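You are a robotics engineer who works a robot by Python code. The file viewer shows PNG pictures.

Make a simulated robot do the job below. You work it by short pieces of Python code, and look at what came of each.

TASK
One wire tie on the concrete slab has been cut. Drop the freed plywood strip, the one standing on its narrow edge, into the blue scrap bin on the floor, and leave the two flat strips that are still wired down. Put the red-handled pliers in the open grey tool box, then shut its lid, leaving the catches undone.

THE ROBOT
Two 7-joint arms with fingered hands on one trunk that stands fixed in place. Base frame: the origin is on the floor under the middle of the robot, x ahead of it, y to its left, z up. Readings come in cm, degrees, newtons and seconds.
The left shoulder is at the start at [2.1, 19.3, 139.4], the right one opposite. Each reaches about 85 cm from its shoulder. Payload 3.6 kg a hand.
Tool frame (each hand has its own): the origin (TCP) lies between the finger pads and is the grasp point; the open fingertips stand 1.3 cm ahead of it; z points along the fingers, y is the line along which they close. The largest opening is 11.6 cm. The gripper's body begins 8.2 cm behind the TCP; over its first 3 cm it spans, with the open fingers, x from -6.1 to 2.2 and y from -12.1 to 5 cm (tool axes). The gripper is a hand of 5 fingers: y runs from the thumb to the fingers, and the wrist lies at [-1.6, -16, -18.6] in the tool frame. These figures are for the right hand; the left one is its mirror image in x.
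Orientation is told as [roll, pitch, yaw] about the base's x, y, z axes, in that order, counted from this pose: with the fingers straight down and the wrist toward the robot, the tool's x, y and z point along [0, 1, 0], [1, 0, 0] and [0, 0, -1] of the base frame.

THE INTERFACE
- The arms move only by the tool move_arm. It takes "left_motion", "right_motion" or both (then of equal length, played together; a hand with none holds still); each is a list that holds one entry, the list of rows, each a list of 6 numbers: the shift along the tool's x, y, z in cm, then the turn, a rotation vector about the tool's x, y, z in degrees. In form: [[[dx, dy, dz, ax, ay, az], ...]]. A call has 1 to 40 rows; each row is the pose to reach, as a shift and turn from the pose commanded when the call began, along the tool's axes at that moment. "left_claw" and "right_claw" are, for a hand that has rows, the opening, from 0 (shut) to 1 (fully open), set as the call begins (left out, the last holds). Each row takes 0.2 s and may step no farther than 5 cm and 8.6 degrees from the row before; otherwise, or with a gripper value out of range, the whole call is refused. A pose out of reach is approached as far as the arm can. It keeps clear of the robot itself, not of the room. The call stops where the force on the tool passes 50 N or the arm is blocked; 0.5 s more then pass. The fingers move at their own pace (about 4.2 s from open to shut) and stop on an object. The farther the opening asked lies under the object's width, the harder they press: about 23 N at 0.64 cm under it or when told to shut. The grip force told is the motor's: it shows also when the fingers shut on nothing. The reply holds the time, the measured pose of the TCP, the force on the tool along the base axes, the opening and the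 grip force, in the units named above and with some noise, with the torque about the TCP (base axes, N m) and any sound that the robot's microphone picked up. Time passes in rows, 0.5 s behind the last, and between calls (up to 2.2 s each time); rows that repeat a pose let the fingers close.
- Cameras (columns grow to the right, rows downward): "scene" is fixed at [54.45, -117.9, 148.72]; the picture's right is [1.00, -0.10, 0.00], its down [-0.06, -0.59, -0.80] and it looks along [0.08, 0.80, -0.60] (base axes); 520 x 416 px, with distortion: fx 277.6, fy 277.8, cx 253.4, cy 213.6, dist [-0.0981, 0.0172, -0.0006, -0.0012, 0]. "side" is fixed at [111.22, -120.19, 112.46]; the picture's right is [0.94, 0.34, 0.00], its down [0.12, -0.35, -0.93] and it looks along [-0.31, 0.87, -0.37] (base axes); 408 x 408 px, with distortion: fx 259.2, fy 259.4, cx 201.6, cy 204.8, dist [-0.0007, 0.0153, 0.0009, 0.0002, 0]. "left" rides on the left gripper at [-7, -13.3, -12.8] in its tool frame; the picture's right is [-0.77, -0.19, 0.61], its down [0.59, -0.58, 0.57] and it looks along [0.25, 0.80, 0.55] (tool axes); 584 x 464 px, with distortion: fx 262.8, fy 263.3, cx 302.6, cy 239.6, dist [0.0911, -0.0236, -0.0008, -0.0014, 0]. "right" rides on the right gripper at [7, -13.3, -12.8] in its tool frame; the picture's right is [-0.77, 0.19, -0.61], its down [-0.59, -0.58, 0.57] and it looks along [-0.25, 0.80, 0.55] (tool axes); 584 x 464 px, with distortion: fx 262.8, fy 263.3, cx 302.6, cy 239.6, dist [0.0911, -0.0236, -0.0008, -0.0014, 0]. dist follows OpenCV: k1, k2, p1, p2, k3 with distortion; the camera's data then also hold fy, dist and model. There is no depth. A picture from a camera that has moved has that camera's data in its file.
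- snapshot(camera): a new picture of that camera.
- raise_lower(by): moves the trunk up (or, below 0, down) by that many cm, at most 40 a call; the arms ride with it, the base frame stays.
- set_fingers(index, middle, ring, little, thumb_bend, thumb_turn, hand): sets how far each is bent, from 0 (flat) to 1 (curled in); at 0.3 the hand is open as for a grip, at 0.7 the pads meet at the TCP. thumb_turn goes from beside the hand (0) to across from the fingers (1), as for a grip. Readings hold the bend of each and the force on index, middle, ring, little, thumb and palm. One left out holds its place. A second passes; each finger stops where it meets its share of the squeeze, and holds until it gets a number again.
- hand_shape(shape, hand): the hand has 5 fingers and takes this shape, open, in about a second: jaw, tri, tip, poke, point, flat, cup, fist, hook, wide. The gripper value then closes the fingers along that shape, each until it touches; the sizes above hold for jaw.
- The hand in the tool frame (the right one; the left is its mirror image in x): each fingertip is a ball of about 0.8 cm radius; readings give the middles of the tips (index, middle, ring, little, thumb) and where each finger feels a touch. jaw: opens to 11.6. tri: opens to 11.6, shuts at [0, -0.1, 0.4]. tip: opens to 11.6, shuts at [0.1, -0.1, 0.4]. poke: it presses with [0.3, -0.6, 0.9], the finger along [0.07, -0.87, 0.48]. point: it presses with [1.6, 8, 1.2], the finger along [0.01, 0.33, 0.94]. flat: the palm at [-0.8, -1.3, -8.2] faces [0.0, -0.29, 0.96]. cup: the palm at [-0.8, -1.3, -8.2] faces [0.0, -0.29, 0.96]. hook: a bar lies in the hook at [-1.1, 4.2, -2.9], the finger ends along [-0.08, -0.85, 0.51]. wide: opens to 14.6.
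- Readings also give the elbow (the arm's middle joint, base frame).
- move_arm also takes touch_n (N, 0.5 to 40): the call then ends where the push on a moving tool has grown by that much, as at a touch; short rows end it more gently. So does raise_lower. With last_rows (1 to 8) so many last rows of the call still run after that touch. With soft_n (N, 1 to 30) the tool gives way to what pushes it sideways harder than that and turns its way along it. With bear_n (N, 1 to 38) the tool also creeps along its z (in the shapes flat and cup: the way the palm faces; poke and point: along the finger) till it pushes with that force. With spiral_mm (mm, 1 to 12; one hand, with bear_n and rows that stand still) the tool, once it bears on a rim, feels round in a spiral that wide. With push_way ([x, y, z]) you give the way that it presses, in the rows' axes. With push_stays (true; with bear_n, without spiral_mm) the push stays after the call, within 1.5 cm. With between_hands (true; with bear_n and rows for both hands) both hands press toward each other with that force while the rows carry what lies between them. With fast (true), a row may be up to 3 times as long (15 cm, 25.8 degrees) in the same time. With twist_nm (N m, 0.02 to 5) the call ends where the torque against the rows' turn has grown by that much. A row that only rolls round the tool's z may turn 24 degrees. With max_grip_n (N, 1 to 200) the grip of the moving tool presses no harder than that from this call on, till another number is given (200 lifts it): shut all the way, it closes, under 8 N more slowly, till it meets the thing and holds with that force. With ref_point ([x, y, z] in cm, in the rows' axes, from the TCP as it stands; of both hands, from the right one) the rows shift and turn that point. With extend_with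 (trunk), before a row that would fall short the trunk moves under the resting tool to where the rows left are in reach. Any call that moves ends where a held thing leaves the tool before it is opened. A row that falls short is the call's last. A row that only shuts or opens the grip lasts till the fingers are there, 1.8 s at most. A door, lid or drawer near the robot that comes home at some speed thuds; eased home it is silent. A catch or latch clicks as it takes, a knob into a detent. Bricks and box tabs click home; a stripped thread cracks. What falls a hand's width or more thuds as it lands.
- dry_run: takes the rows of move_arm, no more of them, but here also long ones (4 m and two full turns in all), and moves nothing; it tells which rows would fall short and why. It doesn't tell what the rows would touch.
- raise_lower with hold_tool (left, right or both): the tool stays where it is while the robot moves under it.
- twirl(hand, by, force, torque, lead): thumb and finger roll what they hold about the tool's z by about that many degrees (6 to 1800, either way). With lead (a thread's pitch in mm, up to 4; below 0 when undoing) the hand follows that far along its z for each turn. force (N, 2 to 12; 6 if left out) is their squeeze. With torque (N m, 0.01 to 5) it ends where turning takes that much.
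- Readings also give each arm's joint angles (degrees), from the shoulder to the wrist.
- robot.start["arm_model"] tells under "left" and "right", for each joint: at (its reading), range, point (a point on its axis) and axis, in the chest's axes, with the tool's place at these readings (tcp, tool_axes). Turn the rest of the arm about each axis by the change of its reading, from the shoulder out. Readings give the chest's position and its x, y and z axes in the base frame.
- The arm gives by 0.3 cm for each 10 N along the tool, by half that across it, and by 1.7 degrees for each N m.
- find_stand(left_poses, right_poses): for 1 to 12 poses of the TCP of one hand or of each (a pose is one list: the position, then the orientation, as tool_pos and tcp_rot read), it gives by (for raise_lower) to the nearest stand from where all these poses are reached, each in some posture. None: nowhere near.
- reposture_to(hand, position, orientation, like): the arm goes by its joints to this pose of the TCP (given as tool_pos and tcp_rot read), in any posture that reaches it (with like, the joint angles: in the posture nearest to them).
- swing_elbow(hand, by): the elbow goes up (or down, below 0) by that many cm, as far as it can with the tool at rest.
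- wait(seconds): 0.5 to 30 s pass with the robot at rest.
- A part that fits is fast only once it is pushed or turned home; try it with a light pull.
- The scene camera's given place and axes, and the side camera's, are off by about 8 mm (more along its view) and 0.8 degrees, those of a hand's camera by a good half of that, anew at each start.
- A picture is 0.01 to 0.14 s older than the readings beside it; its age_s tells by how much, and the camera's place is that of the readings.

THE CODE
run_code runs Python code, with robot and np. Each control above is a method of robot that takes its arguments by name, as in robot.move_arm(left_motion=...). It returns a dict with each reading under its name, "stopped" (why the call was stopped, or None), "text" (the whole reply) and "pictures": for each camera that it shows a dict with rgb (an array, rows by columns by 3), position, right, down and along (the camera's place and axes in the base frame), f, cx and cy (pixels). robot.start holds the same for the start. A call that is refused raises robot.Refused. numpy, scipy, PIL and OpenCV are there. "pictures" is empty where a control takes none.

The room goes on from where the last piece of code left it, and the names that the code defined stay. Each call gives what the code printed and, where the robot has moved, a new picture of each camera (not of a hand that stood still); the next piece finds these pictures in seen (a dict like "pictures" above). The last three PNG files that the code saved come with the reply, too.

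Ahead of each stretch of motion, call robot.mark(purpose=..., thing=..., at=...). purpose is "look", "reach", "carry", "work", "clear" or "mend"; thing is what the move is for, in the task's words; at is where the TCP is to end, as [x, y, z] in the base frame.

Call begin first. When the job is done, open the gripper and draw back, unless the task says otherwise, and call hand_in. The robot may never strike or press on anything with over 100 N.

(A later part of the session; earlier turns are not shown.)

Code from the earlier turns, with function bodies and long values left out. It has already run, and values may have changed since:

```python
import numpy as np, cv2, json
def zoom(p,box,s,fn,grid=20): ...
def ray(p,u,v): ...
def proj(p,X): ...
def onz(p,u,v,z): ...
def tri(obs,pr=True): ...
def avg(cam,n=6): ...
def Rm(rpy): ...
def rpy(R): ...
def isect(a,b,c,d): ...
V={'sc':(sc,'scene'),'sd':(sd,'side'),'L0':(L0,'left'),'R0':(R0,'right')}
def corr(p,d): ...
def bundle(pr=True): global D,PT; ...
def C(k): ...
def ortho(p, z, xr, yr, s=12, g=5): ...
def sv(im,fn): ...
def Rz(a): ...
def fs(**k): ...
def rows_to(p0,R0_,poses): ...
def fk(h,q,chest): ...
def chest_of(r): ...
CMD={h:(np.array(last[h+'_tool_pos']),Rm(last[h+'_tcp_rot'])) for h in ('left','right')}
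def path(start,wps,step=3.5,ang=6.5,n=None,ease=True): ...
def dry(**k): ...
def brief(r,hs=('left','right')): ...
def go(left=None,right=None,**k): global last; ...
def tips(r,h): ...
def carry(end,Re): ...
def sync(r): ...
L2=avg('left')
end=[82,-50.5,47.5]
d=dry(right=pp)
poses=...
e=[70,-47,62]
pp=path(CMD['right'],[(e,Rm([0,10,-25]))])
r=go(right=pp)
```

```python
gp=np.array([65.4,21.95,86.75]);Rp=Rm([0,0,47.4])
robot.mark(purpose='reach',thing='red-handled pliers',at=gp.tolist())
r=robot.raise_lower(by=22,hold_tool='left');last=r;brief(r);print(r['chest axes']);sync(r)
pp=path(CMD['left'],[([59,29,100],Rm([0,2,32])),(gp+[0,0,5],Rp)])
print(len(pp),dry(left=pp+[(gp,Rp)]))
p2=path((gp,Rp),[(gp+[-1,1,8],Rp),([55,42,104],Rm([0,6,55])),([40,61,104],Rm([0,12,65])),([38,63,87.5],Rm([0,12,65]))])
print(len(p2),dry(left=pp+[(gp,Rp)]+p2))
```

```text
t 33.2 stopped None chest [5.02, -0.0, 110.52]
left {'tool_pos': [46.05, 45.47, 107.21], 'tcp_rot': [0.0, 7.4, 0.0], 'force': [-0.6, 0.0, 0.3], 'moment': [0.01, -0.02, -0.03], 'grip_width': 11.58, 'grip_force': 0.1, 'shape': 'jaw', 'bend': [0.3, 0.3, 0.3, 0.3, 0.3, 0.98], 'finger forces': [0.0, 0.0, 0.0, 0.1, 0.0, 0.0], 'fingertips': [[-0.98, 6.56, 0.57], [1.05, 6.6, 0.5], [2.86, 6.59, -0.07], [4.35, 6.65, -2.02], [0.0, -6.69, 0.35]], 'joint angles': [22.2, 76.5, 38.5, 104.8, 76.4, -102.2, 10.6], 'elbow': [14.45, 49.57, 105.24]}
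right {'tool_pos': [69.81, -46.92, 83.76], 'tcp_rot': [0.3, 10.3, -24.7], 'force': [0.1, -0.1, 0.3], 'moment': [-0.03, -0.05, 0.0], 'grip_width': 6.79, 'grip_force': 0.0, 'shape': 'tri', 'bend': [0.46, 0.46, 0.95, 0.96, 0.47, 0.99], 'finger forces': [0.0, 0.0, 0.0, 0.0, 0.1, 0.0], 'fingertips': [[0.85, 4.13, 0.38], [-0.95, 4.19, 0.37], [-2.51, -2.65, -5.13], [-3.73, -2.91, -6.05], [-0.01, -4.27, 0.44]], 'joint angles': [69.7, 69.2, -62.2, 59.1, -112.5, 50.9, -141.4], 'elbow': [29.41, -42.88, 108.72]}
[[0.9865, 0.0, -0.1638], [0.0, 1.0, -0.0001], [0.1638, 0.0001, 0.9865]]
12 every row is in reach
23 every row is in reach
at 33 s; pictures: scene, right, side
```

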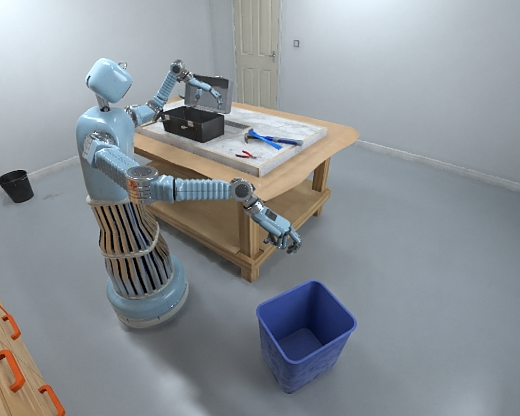

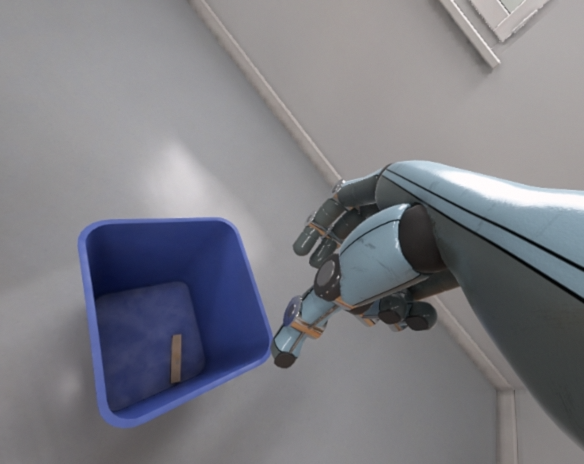

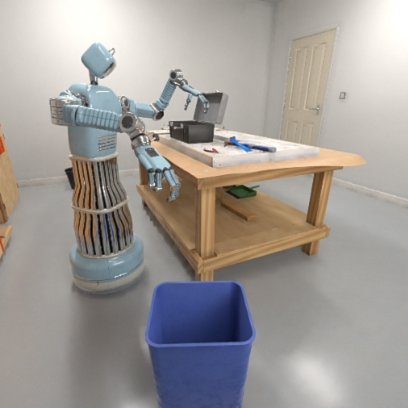

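```python
robot.mark(purpose='reach',thing='red-handled pliers',at=gp.tolist())
r=robot.hand_shape(shape='tri',hand='left')
pp=path(CMD['left'],[([59,29,100],Rm([0,2,32])),(gp+[0,0,4],Rp)])
r=go(left=pp,left_claw=0.66);print(tips(r,'left'))
L3=avg('left');V['L3']=(L3,'left')
zoom(L3,(220,200,460,400),5,'a.png',10)
sv(np.hstack([ortho(C(k),86.3,(56,74),(14,31),25,2) for k in ('L3','L2')]),'b.png')
```

```text
t 37.4 stopped None chest [4.86, 0.01, 110.5]
left {'tool_pos': [65.57, 21.92, 91.07], 'tcp_rot': [-0.1, -0.5, 47.2], 'force': [-0.1, 0.3, -0.1], 'moment': [0.01, -0.01, 0.03], 'grip_width': 7.72, 'grip_force': 0.1, 'shape': 'tri', 'bend': [0.44, 0.44, 0.95, 0.96, 0.43, 0.99], 'finger forces': [0.0, 0.0, 0.1, 0.0, 0.1, 0.0], 'fingertips': [[-0.89, 4.49, 0.52], [0.9, 4.57, 0.45], [2.48, -2.75, -5.13], [3.73, -2.95, -5.93], [-0.01, -4.67, 0.48]], 'joint angles': [69.9, 44.4, -45.4, 94.6, 22.8, -110.4, 87.5], 'elbow': [35.82, 33.05, 102.62], "joints allow a turn about the tool's z of": [130.0, -50.0]}
[[69.28 24.61 90.59]
 [68.02 25.89 90.66]
 [61.84 21.56 96.17]
 [60.79 22.26 96.97]
 [62.41 18.49 90.55]]
at 37 s; pictures: scene, left, side, a.png, b.png
```

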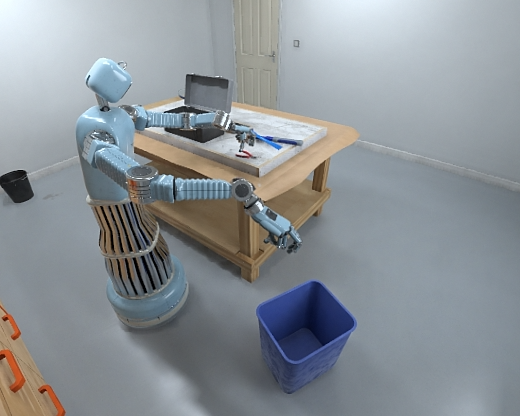

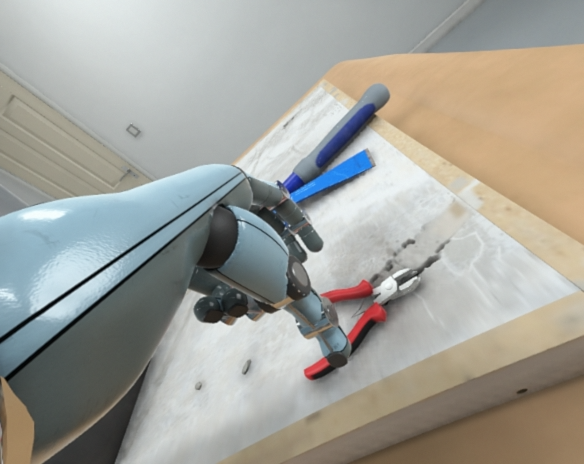

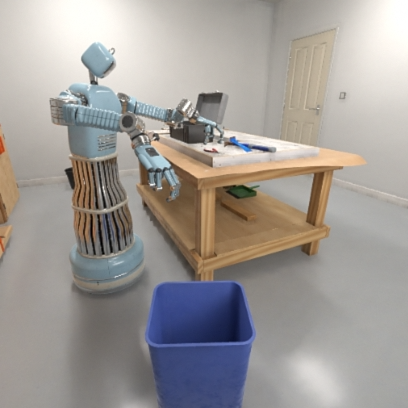

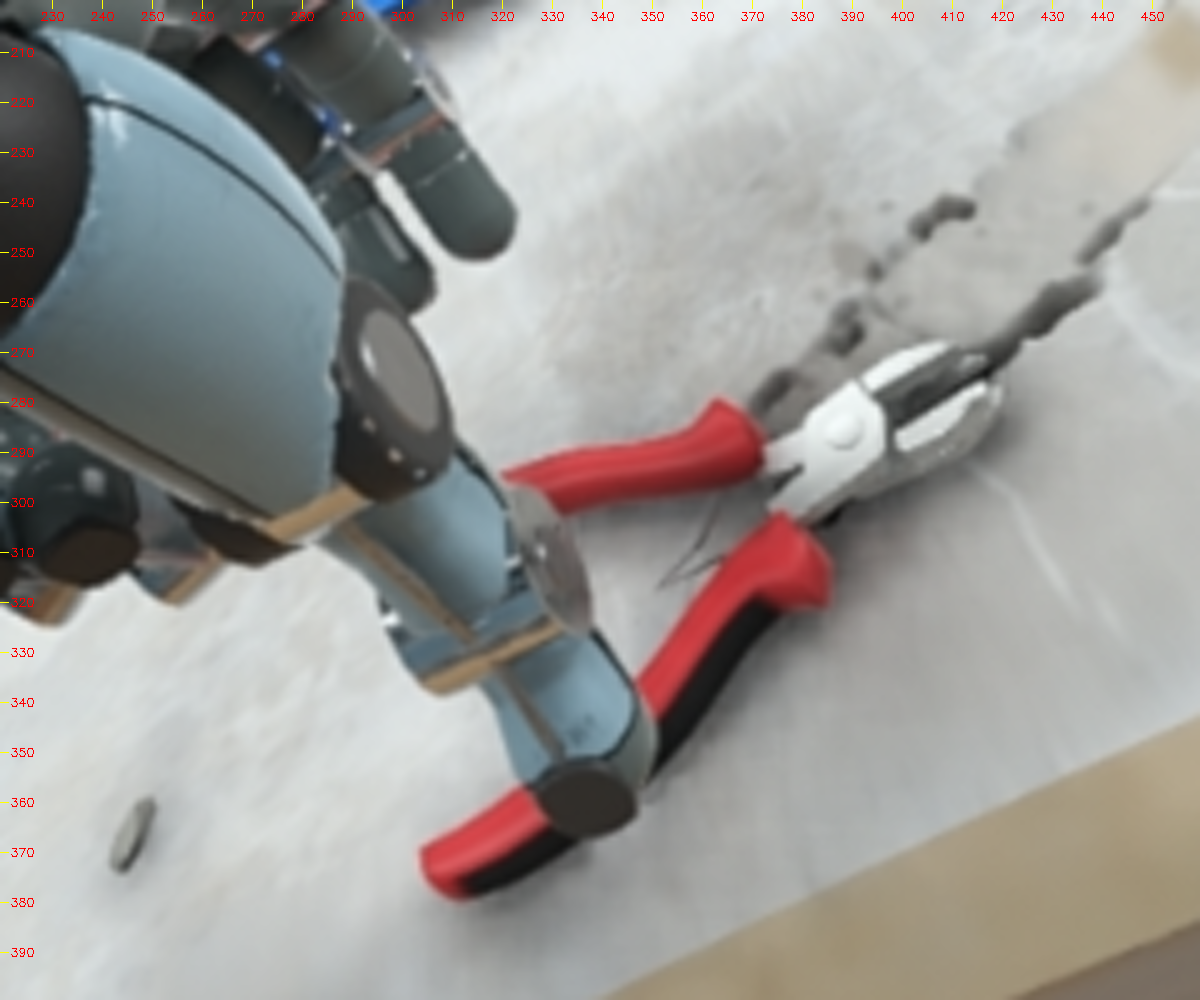

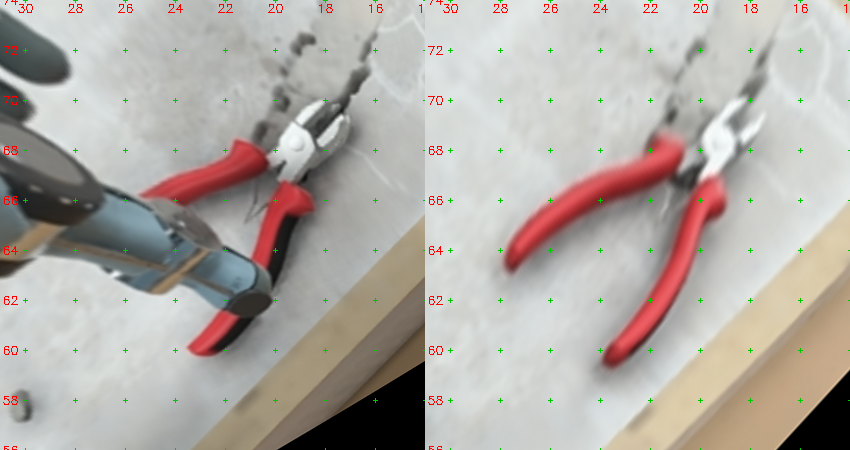

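```python
gp=np.array([65.35,21.9,86.55])
pp=[(gp+[0,0,dz],Rp) for dz in (3.3,2.2,1.2,0.7,0.4,0.2,0)]
print(dry(left=pp))
robot.mark(purpose='reach',thing='red-handled pliers',at=gp.tolist())
r=go(left=pp,left_claw=0.55,touch_n=3);print(tips(r,'left'))
```

```text
every row is in reach
t 39.8 stopped None chest [4.97, 0.01, 110.39]
left {'tool_pos': [65.41, 21.89, 86.77], 'tcp_rot': [-0.2, -0.5, 47.2], 'force': [-0.2, -0.3, 1.2], 'moment': [-0.02, 0.0, 0.01], 'grip_width': 6.4, 'grip_force': 0.0, 'shape': 'tri', 'bend': [0.48, 0.48, 0.95, 0.96, 0.48, 1.0], 'finger forces': [0.7, 0.0, 0.0, 0.0, 0.5, 0.1], 'fingertips': [[-0.9, 3.85, 0.47], [0.83, 3.77, 0.34], [2.48, -2.75, -5.13], [3.73, -2.95, -5.93], [-0.04, -4.05, 0.48]], 'touch': [[-1.22, 4.06, 1.45], None, None, None, [0.03, -4.09, 1.25]], 'joint angles': [66.8, 43.8, -48.3, 94.0, 21.0, -106.8, 90.8], 'elbow': [34.87, 33.09, 100.99], "joints allow a turn about the tool's z of": [70.0, -50.0]}
[[68.69 24.11 86.34]
 [67.37 25.22 86.46]
 [61.68 21.54 91.87]
 [60.62 22.24 92.66]
 [62.69 18.89 86.25]]
at 40 s; pictures: scene, left, side
```

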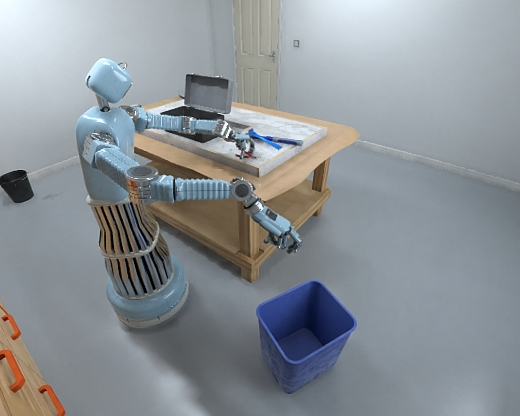

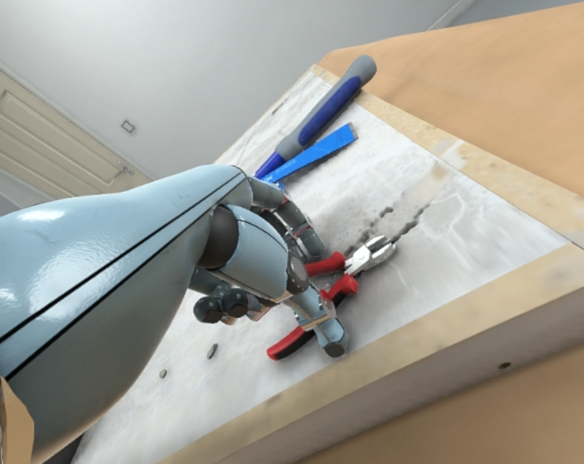

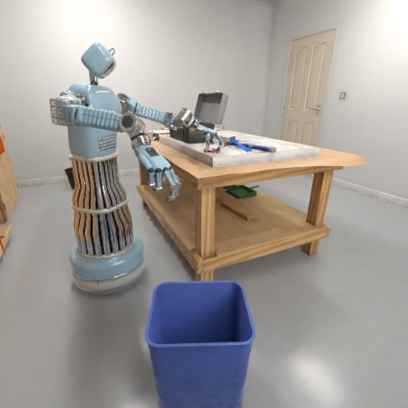

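```python
r=go(left=[CMD['left']],left_claw=0,max_grip_n=18);print(tips(r,'left'))
L4=avg('left',3);zoom(L4,(220,190,460,390),5,'a.png',10)
```

```text
t 41.6 stopped None chest [4.97, 0.02, 110.39]
left {'tool_pos': [65.45, 21.89, 86.77], 'tcp_rot': [-0.2, -0.5, 47.2], 'force': [0.1, 0.5, 1.2], 'mean force': [0.02, 0.27, 1.27], 'moment': [0.03, -0.01, 0.0], 'grip_width': 3.2, 'grip_force': 18.1, 'shape': 'tri', 'bend': [0.63, 0.59, 0.99, 1.0, 0.57, 1.0], 'finger forces': [10.8, 9.0, 0.0, 0.1, 18.0, 0.0], 'fingertips': [[-0.98, 1.76, 0.48], [0.9, 2.46, 0.42], [2.6, -2.61, -5.95], [3.74, -2.82, -6.71], [0.13, -2.75, 0.43]], 'touch': [[-0.96, 1.21, 0.65], [1.11, 1.85, 0.5], None, None, [0.13, -2.1, 0.35]], 'joint angles': [66.8, 43.8, -48.3, 93.8, 21.0, -106.8, 90.7], 'elbow': [34.87, 33.09, 100.99], "joints allow a turn about the tool's z of": [70.0, -50.0]}
[[67.37 22.52 86.31]
 [66.46 24.31 86.37]
 [61.72 21.72 92.69]
 [60.73 22.34 93.44]
 [63.49 19.96 86.32]]
at 42 s; pictures: scene, left, side, a.png
```

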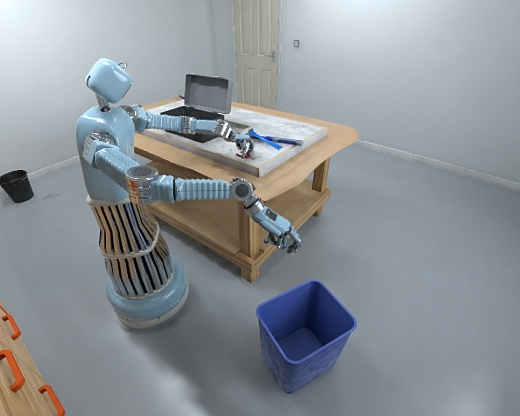

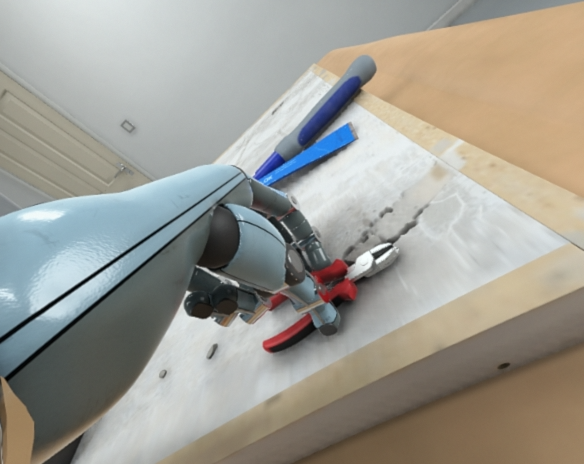

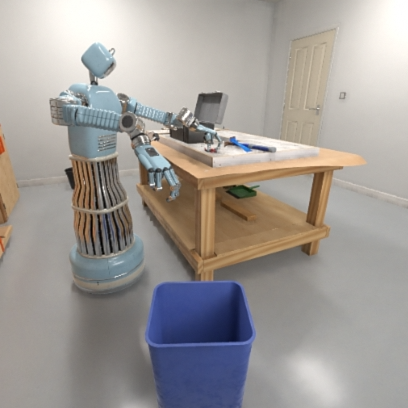

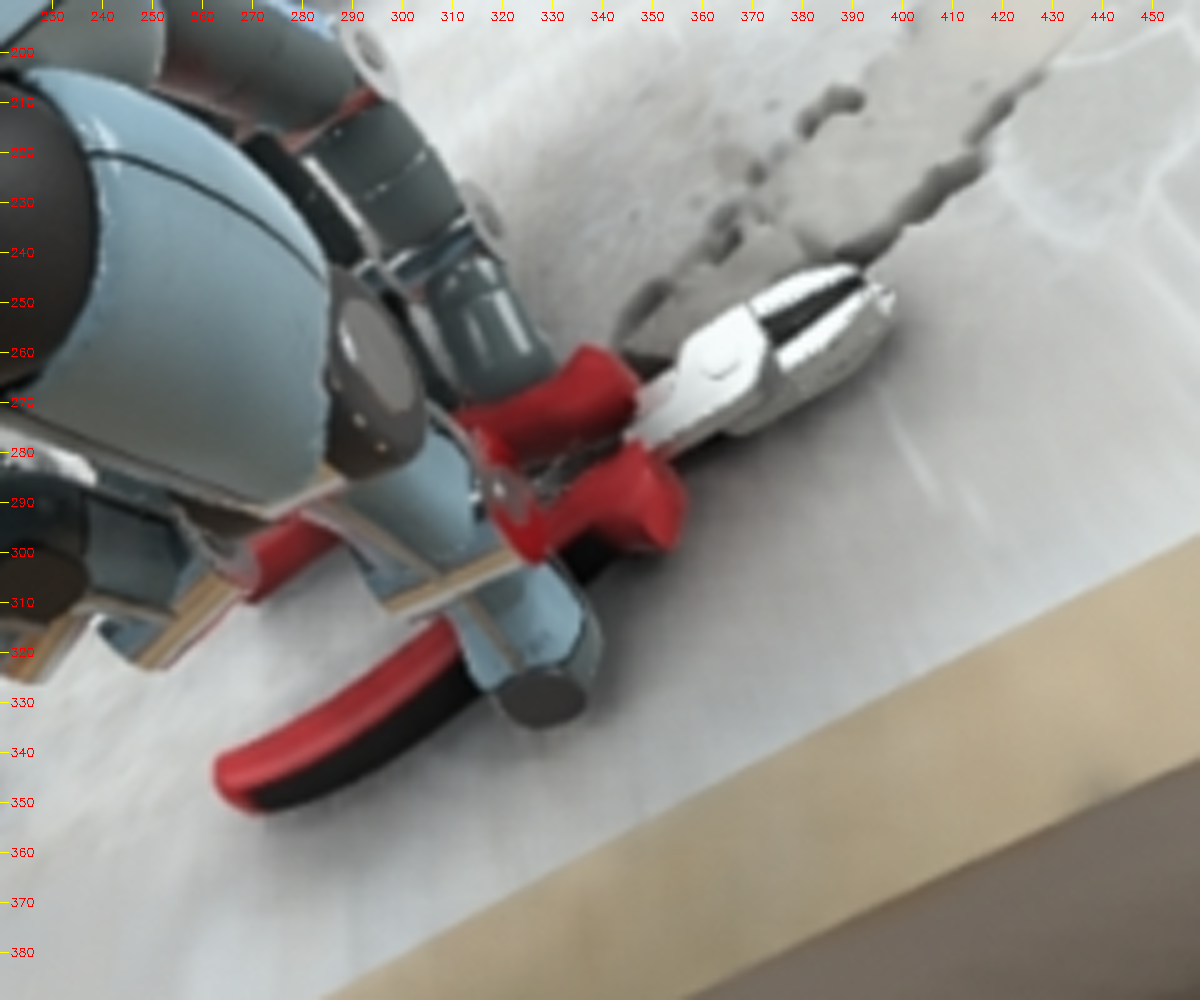

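```python
p0,_=CMD['left']
Rb=Rm([0,12,62])
pp=path(CMD['left'],[(p0+[-0.3,0.3,4],Rp),(p0+[-3,5,13],Rm([0,2,49])),([53,43,104.5],Rm([0,6,55])),([38.5,62.5,103],Rb)],step=3.2)
d=dry(left=pp+[([38,63,87.3],Rb)]);print(d)
robot.mark(purpose='carry',thing='red-handled pliers',at=[38,63,87.5])
if 'every row' in d:
    r=go(left=pp)
    L5=avg('left');V['L5']=(L5,'left');zoom(L5,(0,0,584,464),2,'a.png')
    s=avg('scene',4);zoom(s,(120,50,280,160),7,'b.png',10)
```

```text
every row is in reach
t 46.3 stopped None chest [4.95, 0.04, 110.43]
left {'tool_pos': [38.48, 62.45, 103.22], 'tcp_rot': [-0.4, 11.8, 61.8], 'force': [0.1, -0.4, -0.7], 'moment': [0.03, -0.01, -0.01], 'grip_width': 3.14, 'grip_force': 17.5, 'shape': 'tri', 'bend': [0.63, 0.59, 1.0, 1.0, 0.57, 1.0], 'finger forces': [11.3, 9.2, 0.0, 0.1, 19.1, 0.0], 'fingertips': [[-0.99, 1.68, 0.56], [0.9, 2.46, 0.42], [2.57, -2.41, -6.5], [3.8, -2.72, -7.18], [-0.05, -2.64, 0.4]], 'touch': [[-0.99, 1.3, 0.59], [1.13, 1.93, 0.59], None, None, [0.12, -2.13, 0.39]], 'joint angles': [63.6, 129.9, -62.6, 100.5, 87.4, -64.0, 61.7], 'elbow': [2.99, 45.93, 126.23], "joints allow a turn about the tool's z of": [80.0, -40.0]}
at 46 s; pictures: scene, left, side, a.png, b.png
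```

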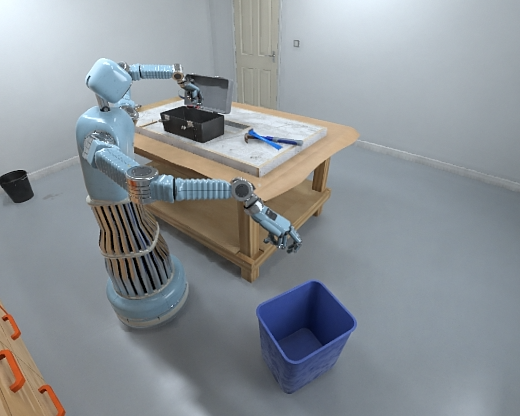

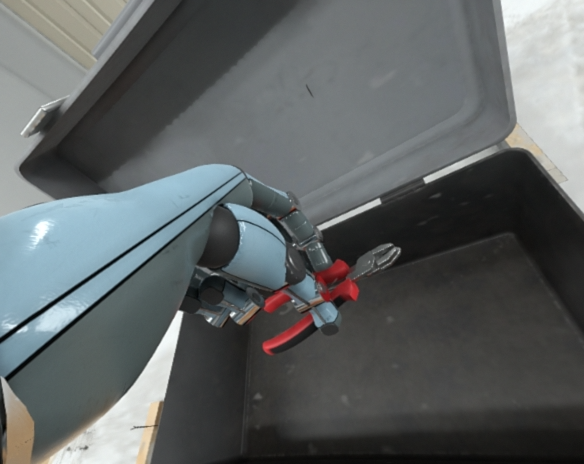

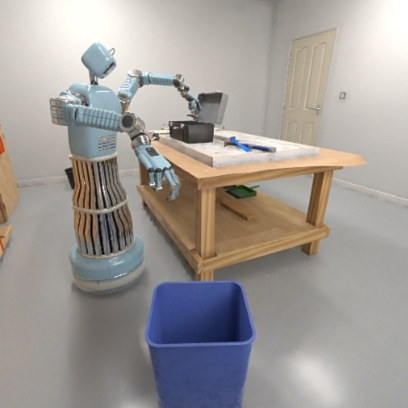

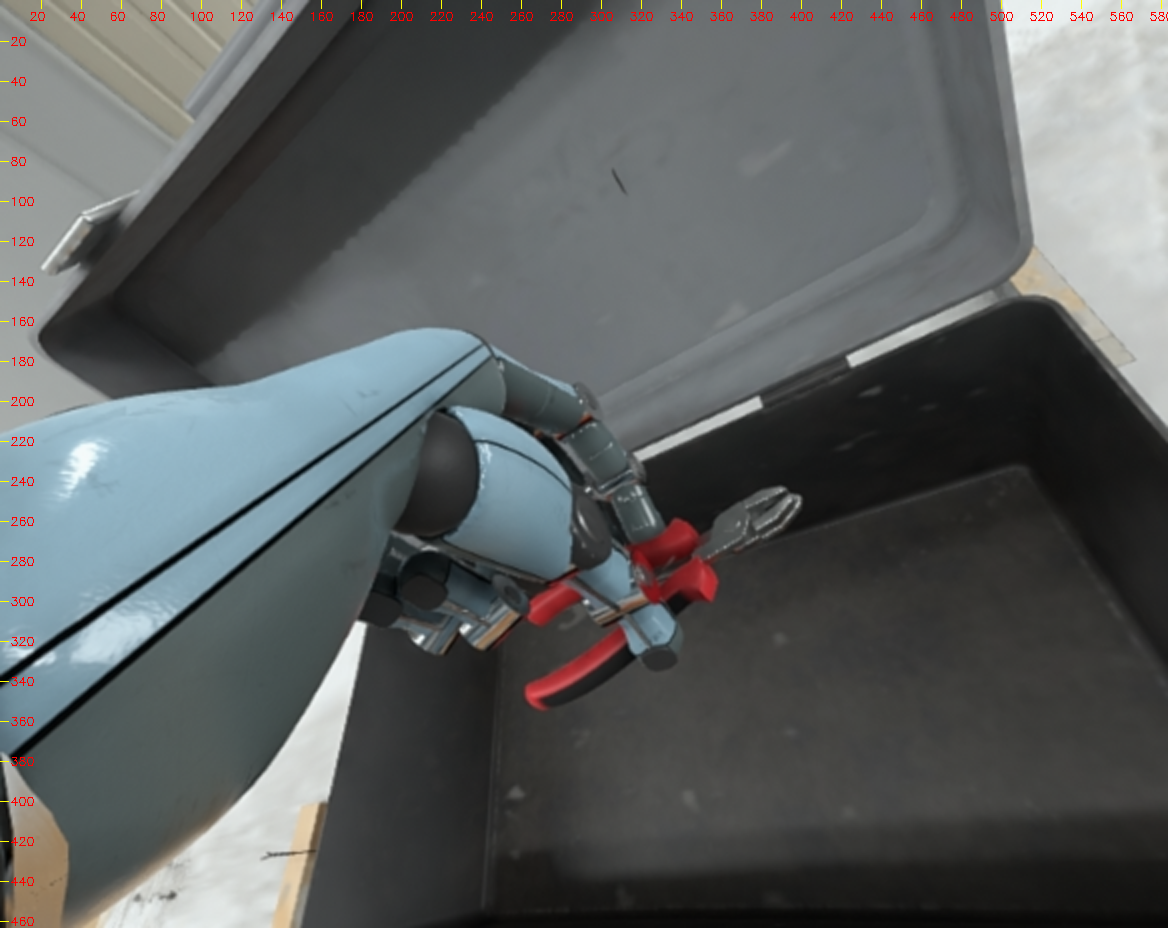

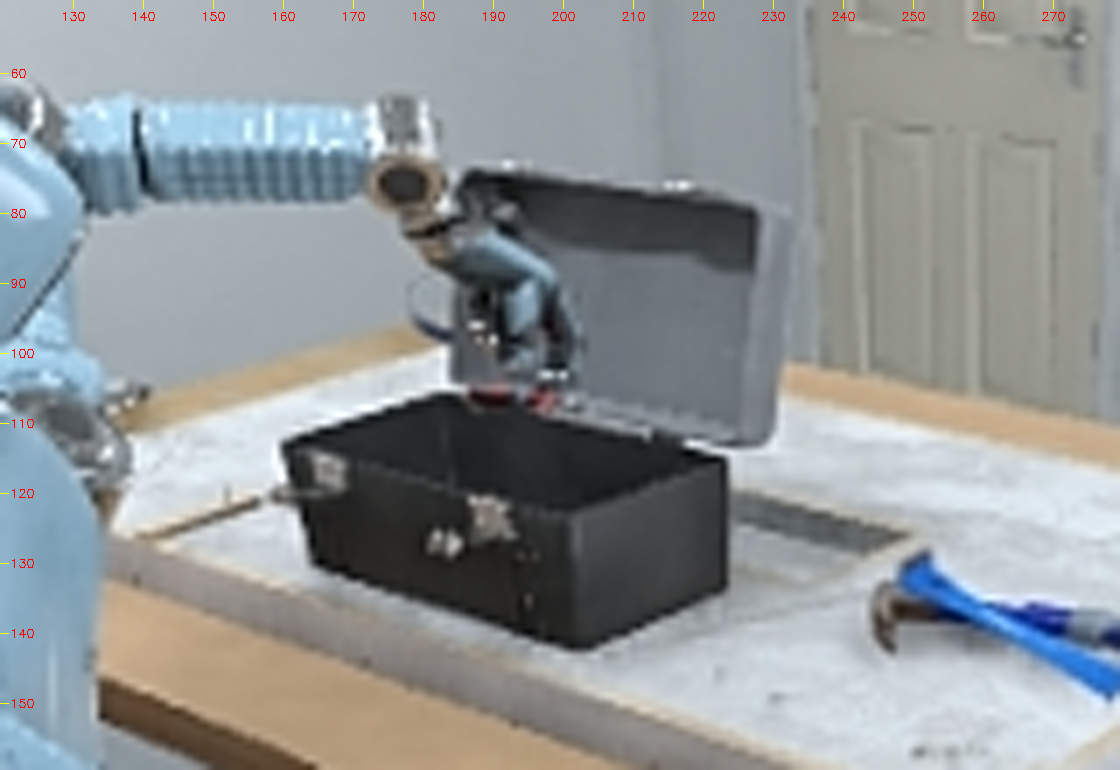

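```python
nn=np.array([1,1,0])/2**.5;tt=np.array([-1,1,0])/2**.5;zz=np.array([0,0,1.])
def bx(p): p=np.array(p);return np.stack([p@nn,p@tt,p@zz],-1)
def xb(a,b,c): return a*nn+b*tt+c*zz
c5=C('L5')
print('floor',[bx(onz(c5,u,v,85.8)) for u,v in ((513,233),(241.5,455),(250,330),(400,264),(583,337))])
print('rim',[bx(onz(c5,u,v,97.7)) for u,v in ((424,184),(500,151),(320,230),(181,320),(152,460),(583,218))])
c2=C('L2')
print('rim L2',[bx(onz(c2,u,v,97.7)) for u,v in ((419,385),(409,460),(400,349),(330,325),(240,345),(198,455))])
print('rim L0',[bx(onz(C('L0'),u,v,97.7)) for u,v in ((457.5,390),(448,455),(440,368),(360,340),(316,395),(290,460))])
for n in ('rimFL','rimFR','rimBR','rimBL','lidTR','lidTL','lidTRback','lidBRback'): print(n,bx(PT[n]))
print('lidTL',bx(tri([(c5,17,169),(C('sc'),186,74),(C('sd'),198.5,93.5)])))
print('keeperL',bx(tri([(c5,42,112),(C('sc'),192.5,73),(C('sd'),203,92.3)])))
print('keeperR',bx(tri([(C('sc'),217.5,76),(C('sd'),216.7,90.7)])))
print('tcp',bx([38,63,87]))
zoom(L2,(170,260,480,464),4,'a.png',10)
zoom(L5,(0,0,200,220),4,'b.png',10)
s2=avg('side',8);zoom(s2,(160,80,240,150),13,'c.png',10)
```

```text
floor [array([78.7 ,  2.09, 85.8 ]), array([60.89, 39.47, 85.8 ]), array([76.12, 39.42, 85.8 ]), array([79.11, 13.68, 85.8 ]), array([68.24,  1.96, 85.8 ])]
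rim [array([79.91,  7.75, 97.7 ]), array([79.87,  2.27, 97.7 ]), array([79.86, 18.41, 97.7 ]), array([75.34, 40.16, 97.7 ]), array([61.76, 39.74, 97.7 ]), array([72.66,  1.08, 97.7 ])]
rim L2 [array([59.45,  2.79, 97.7 ]), array([59.2,  7.4, 97.7]), array([61.36,  0.81, 97.7 ]), array([68.7 ,  0.87, 97.7 ]), array([80.7 ,  6.69, 97.7 ]), array([79.46, 17.63, 97.7 ])]
rim L0 [array([59.5 ,  3.05, 97.7 ]), array([59.39, 10.02, 97.7 ]), array([61.88,  1.24, 97.7 ]), array([74.89,  1.32, 97.7 ]), array([79.67, 12.24, 97.7 ]), array([80.1 , 21.69, 97.7 ])]
Traceback (most recent call last):
  File "code27", line 11, in <module>
    for n in ('rimFL','rimFR','rimBR','rimBL','lidTR','lidTL','lidTRback','lidBRback'): print(n,bx(PT[n]))
                                                                                                   ~~^^^
KeyError: 'rimFL'
at 46 s; pictures: none, as the robot has not moved
```

```python
for n,a,b in (('rimFL',(159.6,113.3),(168.3,121)),('rimFR',(201.5,123),(187,125)),('rimBR',(223.5,115),(213.7,123.7)),('lidTR',(228,79),(222,92.3)),('lidTRback',(233,80),(228,94.5)),('lidBRback',(230,112),(221.5,123.5))):
    print(n,bx(tri([(C('sc'),*a),(C('sd'),*b)],False)))
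print('lidTL',bx(tri([(c5,17,169),(C('sc'),186,74),(C('sd'),198.5,93.5)])))
print('keeperL',bx(tri([(c5,42,112),(C('sc'),192.5,73),(C('sd'),203,92.3)])))
print('keeperR',bx(tri([(C('sc'),217.5,76),(C('sd'),216.7,90.7)])))
print('tcp',bx([38,63,87]))
zoom(L2,(170,260,480,464),4,'a.png',10)
zoom(L5,(0,0,200,220),4,'b.png',10)
s2=avg('side',8);zoom(s2,(160,80,240,150),13,'c.png',10)
```

```text
rimFL [59.54 40.54 97.54]
rimFR [59.32  0.02 98.03]
rimBR [79.54  1.7  97.74]
lidTR [ 85.57   1.9  117.82]
lidTRback [ 90.55   2.43 116.49]
lidBRback [86.21  2.45 97.75]
[ 31.94  89.4  117.6 ] [[-5.5, 0.4], [0.3, 0.1], [0.1, 0.3]]
lidTL [ 85.81  40.63 117.6 ]
[ 37.47  84.32 118.57] [[-9.3, 5.6], [1.3, 0.4], [-0.0, -0.1]]
keeperL [ 86.12  33.13 118.57]
[ 53.13  68.85 118.86] [[0.1, -0.2], [-0.1, 0.2]]
keeperR [ 86.26  11.11 118.86]
tcp [71.42 17.68 87.  ]
at 46 s; pictures: a.png, b.png, c.png
```

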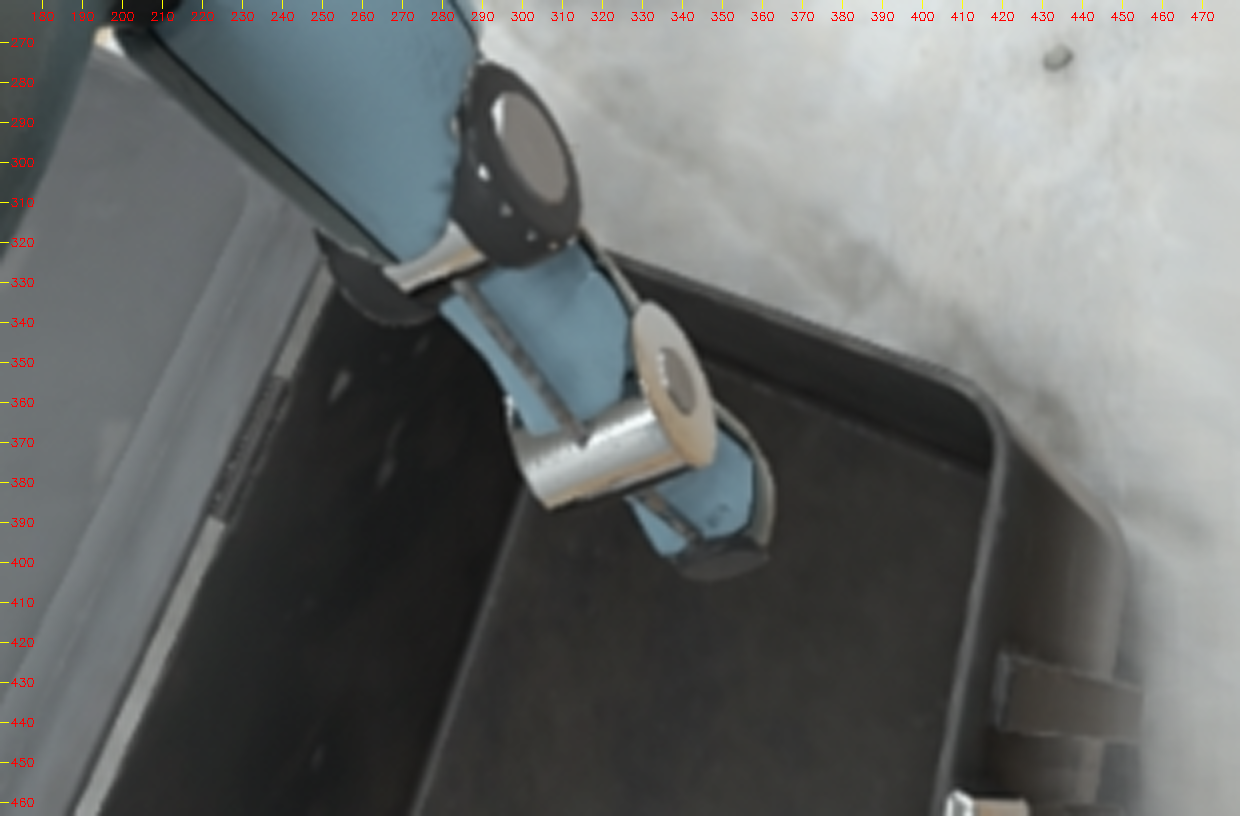

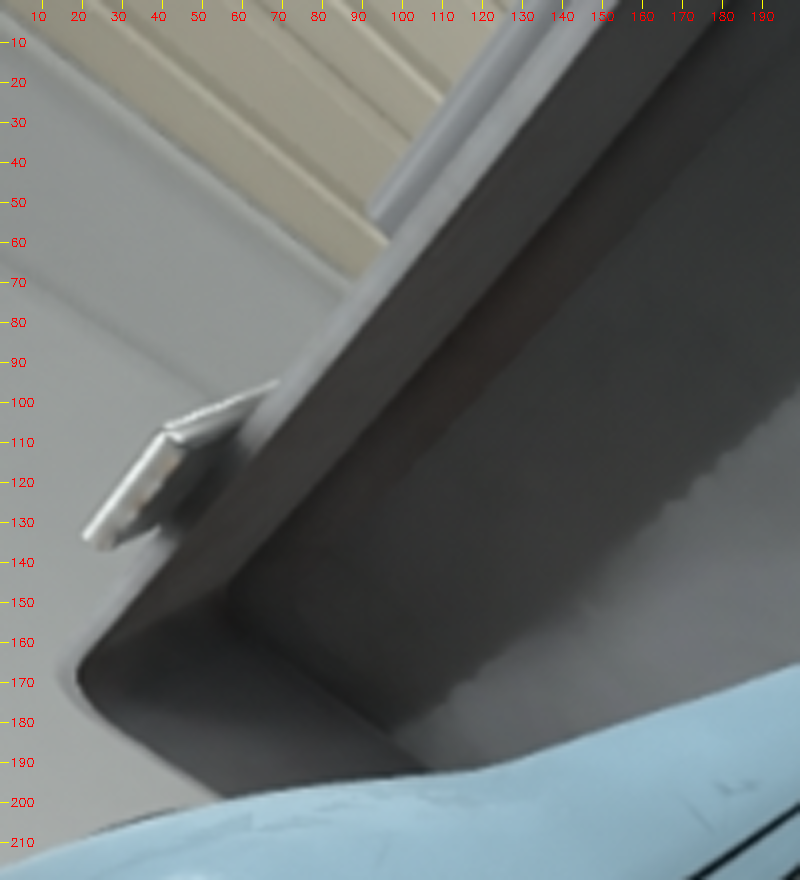

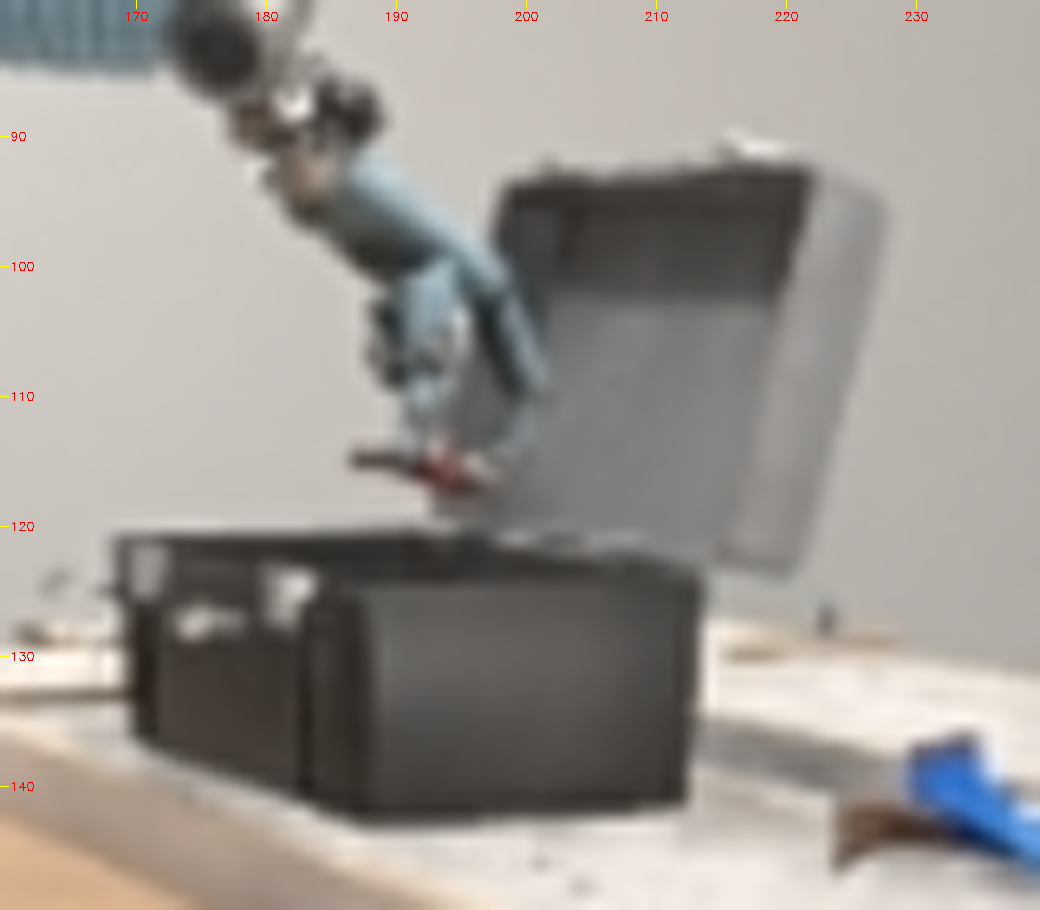

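```python
e=xb(70,17.7,90)
robot.mark(purpose='carry',thing='red-handled pliers',at=xb(70,17.7,87.5).tolist())
pp=path(CMD['left'],[(xb(70.2,17.5,98),Rb),(e,Rb)],step=2.5);print(dry(left=pp))
r=go(left=pp)
if not r['stopped'] and np.linalg.norm(r['left_force'])<4:
    pp=[(xb(70,17.7,z),Rb) for z in (89.5,89,88.6,88.3,88,87.8,87.6,87.4,87.2,87.0,86.8)]
    r=go(left=pp,touch_n=2.5)
```

```text
every row is in reach
t 48.5 stopped None chest [4.95, 0.04, 110.43]
left {'tool_pos': [36.96, 61.88, 90.01], 'tcp_rot': [-0.3, 11.7, 61.8], 'force': [1.1, 0.2, -1.1], 'moment': [-0.01, -0.02, 0.02], 'grip_width': 2.98, 'grip_force': 18.2, 'shape': 'tri', 'bend': [0.63, 0.59, 1.0, 1.0, 0.58, 1.0], 'finger forces': [12.5, 10.9, 0.0, 0.0, 21.4, 0.1], 'fingertips': [[-0.99, 1.68, 0.56], [0.86, 2.46, 0.46], [2.57, -2.41, -6.5], [3.8, -2.72, -7.18], [-0.04, -2.56, 0.42]], 'touch': [[-0.92, 1.31, 0.57], [1.13, 1.96, 0.63], None, None, [0.09, -2.16, 0.44]], 'joint angles': [55.9, 126.8, -77.2, 109.5, 71.1, -45.2, 82.0], 'elbow': [4.95, 46.43, 124.87], "joints allow a turn about the tool's z of": [20.0, -90.0]}
t 51.0 stopped stopped in row 10 (left hand): the force on the tool changed by as much as was asked; the commanded pose now lies on the row's line, as far along as the tool got chest [4.96, 0.04, 110.42]
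left {'tool_pos': [37.05, 62.15, 87.65], 'tcp_rot': [-0.2, 11.7, 61.8], 'force': [0.5, 0.8, 0.0], 'moment': [0.03, -0.01, 0.02], 'grip_width': 3.0, 'grip_force': 17.6, 'shape': 'tri', 'bend': [0.63, 0.59, 1.0, 1.0, 0.58, 1.0], 'finger forces': [12.3, 11.0, 0.1, 0.0, 21.5, 0.0], 'fingertips': [[-0.99, 1.68, 0.56], [0.89, 2.37, 0.37], [2.57, -2.41, -6.5], [3.8, -2.72, -7.18], [0.04, -2.66, 0.4]], 'touch': [[-1.0, 1.33, 0.62], [1.12, 1.85, 0.49], None, None, [0.02, -2.11, 0.4]], 'joint angles': [54.4, 124.4, -79.0, 109.2, 66.6, -43.1, 86.6], 'elbow': [5.75, 47.04, 124.44], "joints allow a turn about the tool's z of": [20.0, -90.0]}
stopped in row 10 (left hand) the force on the tool changed by as much as was asked; the commanded pose now lies on the row's line, as far along as the tool got
at 51 s; pictures: scene, left, side
```

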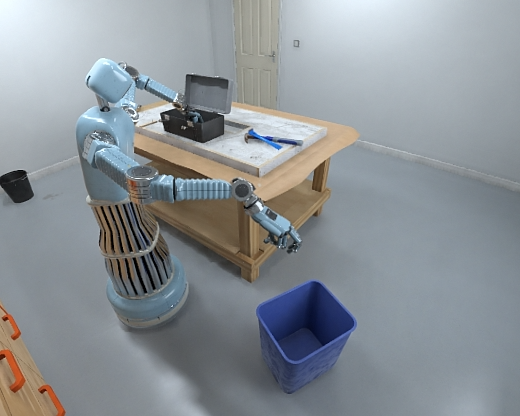

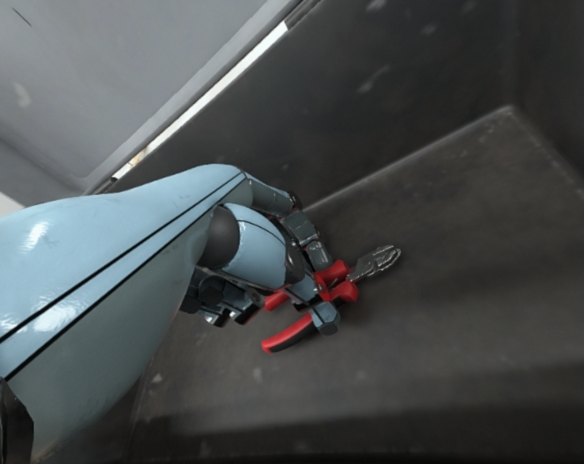

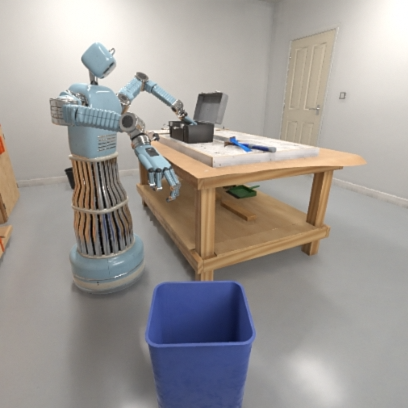

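```python
robot.mark(purpose='clear',thing='red-handled pliers',at=[37,62.1,103.6])
r=go(left=[CMD['left']],left_claw=0.52)
if max(r['left_finger forces'])<1.5:
    r=robot.raise_lower(by=16);last=r;brief(r);print(r['chest axes']);sync(r)
```

```text
t 52.3 stopped None chest [4.84, -0.14, 110.4]
left {'tool_pos': [37.11, 61.95, 88.0], 'tcp_rot': [-0.3, 11.2, 61.8], 'force': [-0.8, -2.1, 7.2], 'mean force': [-0.36, -0.96, 3.74], 'moment': [0.22, -0.14, 0.02], 'grip_width': 6.48, 'grip_force': 0.1, 'shape': 'tri', 'bend': [0.48, 0.46, 0.96, 0.97, 0.48, 1.0], 'finger forces': [4.2, 3.3, 0.1, 0.0, 0.1, 0.0], 'fingertips': [[-0.88, 3.85, 0.41], [0.95, 4.3, 0.37], [2.57, -2.73, -5.31], [3.77, -3.01, -6.1], [-0.05, -3.91, 0.44]], 'touch': [[-1.29, 3.98, 1.27], [1.39, 4.28, 1.32], None, None, None], 'joint angles': [54.4, 124.7, -78.9, 109.6, 66.1, -43.1, 87.1], 'elbow': [5.97, 47.13, 124.54], "joints allow a turn about the tool's z of": [20.0, -90.0]}
heard thud
at 52 s; pictures: scene, left, side
```

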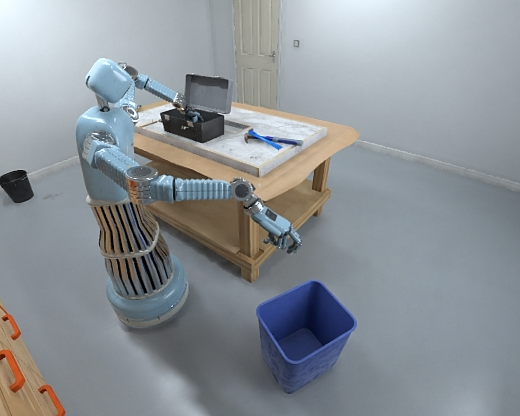

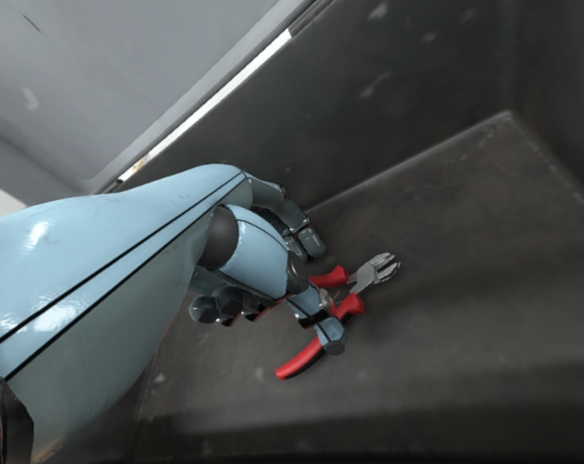

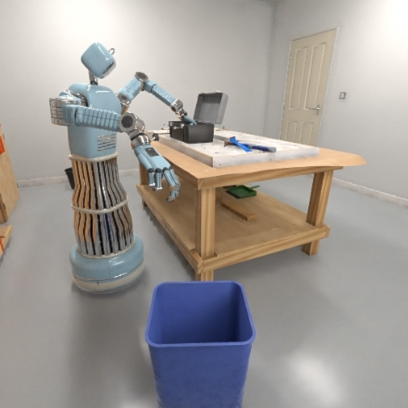

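```python
robot.mark(purpose='clear',thing='red-handled pliers',at=[37,62.1,105.6])
r=robot.raise_lower(by=18);last=r;brief(r);print(r['chest axes']);sync(r)
L6=avg('left');V['L6']=(L6,'left');zoom(L6,(0,0,584,464),2,'a.png')
zoom(L6,(0,0,220,220),4,'b.png',10)
```

```text
t 55.0 stopped None chest [1.17, 0.02, 128.34]
left {'tool_pos': [37.09, 62.12, 105.49], 'tcp_rot': [-0.2, 11.8, 61.9], 'force': [0.4, -0.3, -0.1], 'moment': [0.02, -0.01, 0.01], 'grip_width': 6.23, 'grip_force': 0.0, 'shape': 'tri', 'bend': [0.49, 0.49, 0.95, 0.96, 0.48, 1.0], 'finger forces': [0.1, 0.1, 0.0, 0.1, 0.0, 0.0], 'fingertips': [[-0.96, 3.8, 0.5], [1.0, 3.79, 0.51], [2.6, -2.67, -5.12], [3.59, -2.93, -5.99], [-0.05, -3.91, 0.44]], 'joint angles': [31.8, 116.5, -58.7, 103.0, 68.9, -47.5, 84.9], 'elbow': [4.39, 48.14, 140.57]}
right {'tool_pos': [69.83, -47.08, 101.83], 'tcp_rot': [0.4, 10.1, -24.6], 'force': [-0.5, 0.2, -0.6], 'moment': [0.02, 0.01, -0.03], 'grip_width': 6.79, 'grip_force': 0.1, 'shape': 'tri', 'bend': [0.46, 0.46, 0.95, 0.96, 0.47, 0.99], 'finger forces': [0.1, 0.0, 0.1, 0.0, 0.1, 0.0], 'fingertips': [[0.85, 4.13, 0.38], [-0.95, 4.19, 0.37], [-2.51, -2.65, -5.13], [-3.73, -2.91, -6.05], [-0.01, -4.27, 0.44]], 'joint angles': [70.6, 57.0, -68.8, 38.7, -104.6, 47.6, -152.6], 'elbow': [29.36, -38.23, 126.61]}
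[[0.9992, 0.0, -0.0392], [0.0001, 1.0, 0.0001], [0.0392, -0.0001, 0.9992]]
at 55 s; pictures: scene, right, left, side, a.png, b.png
```

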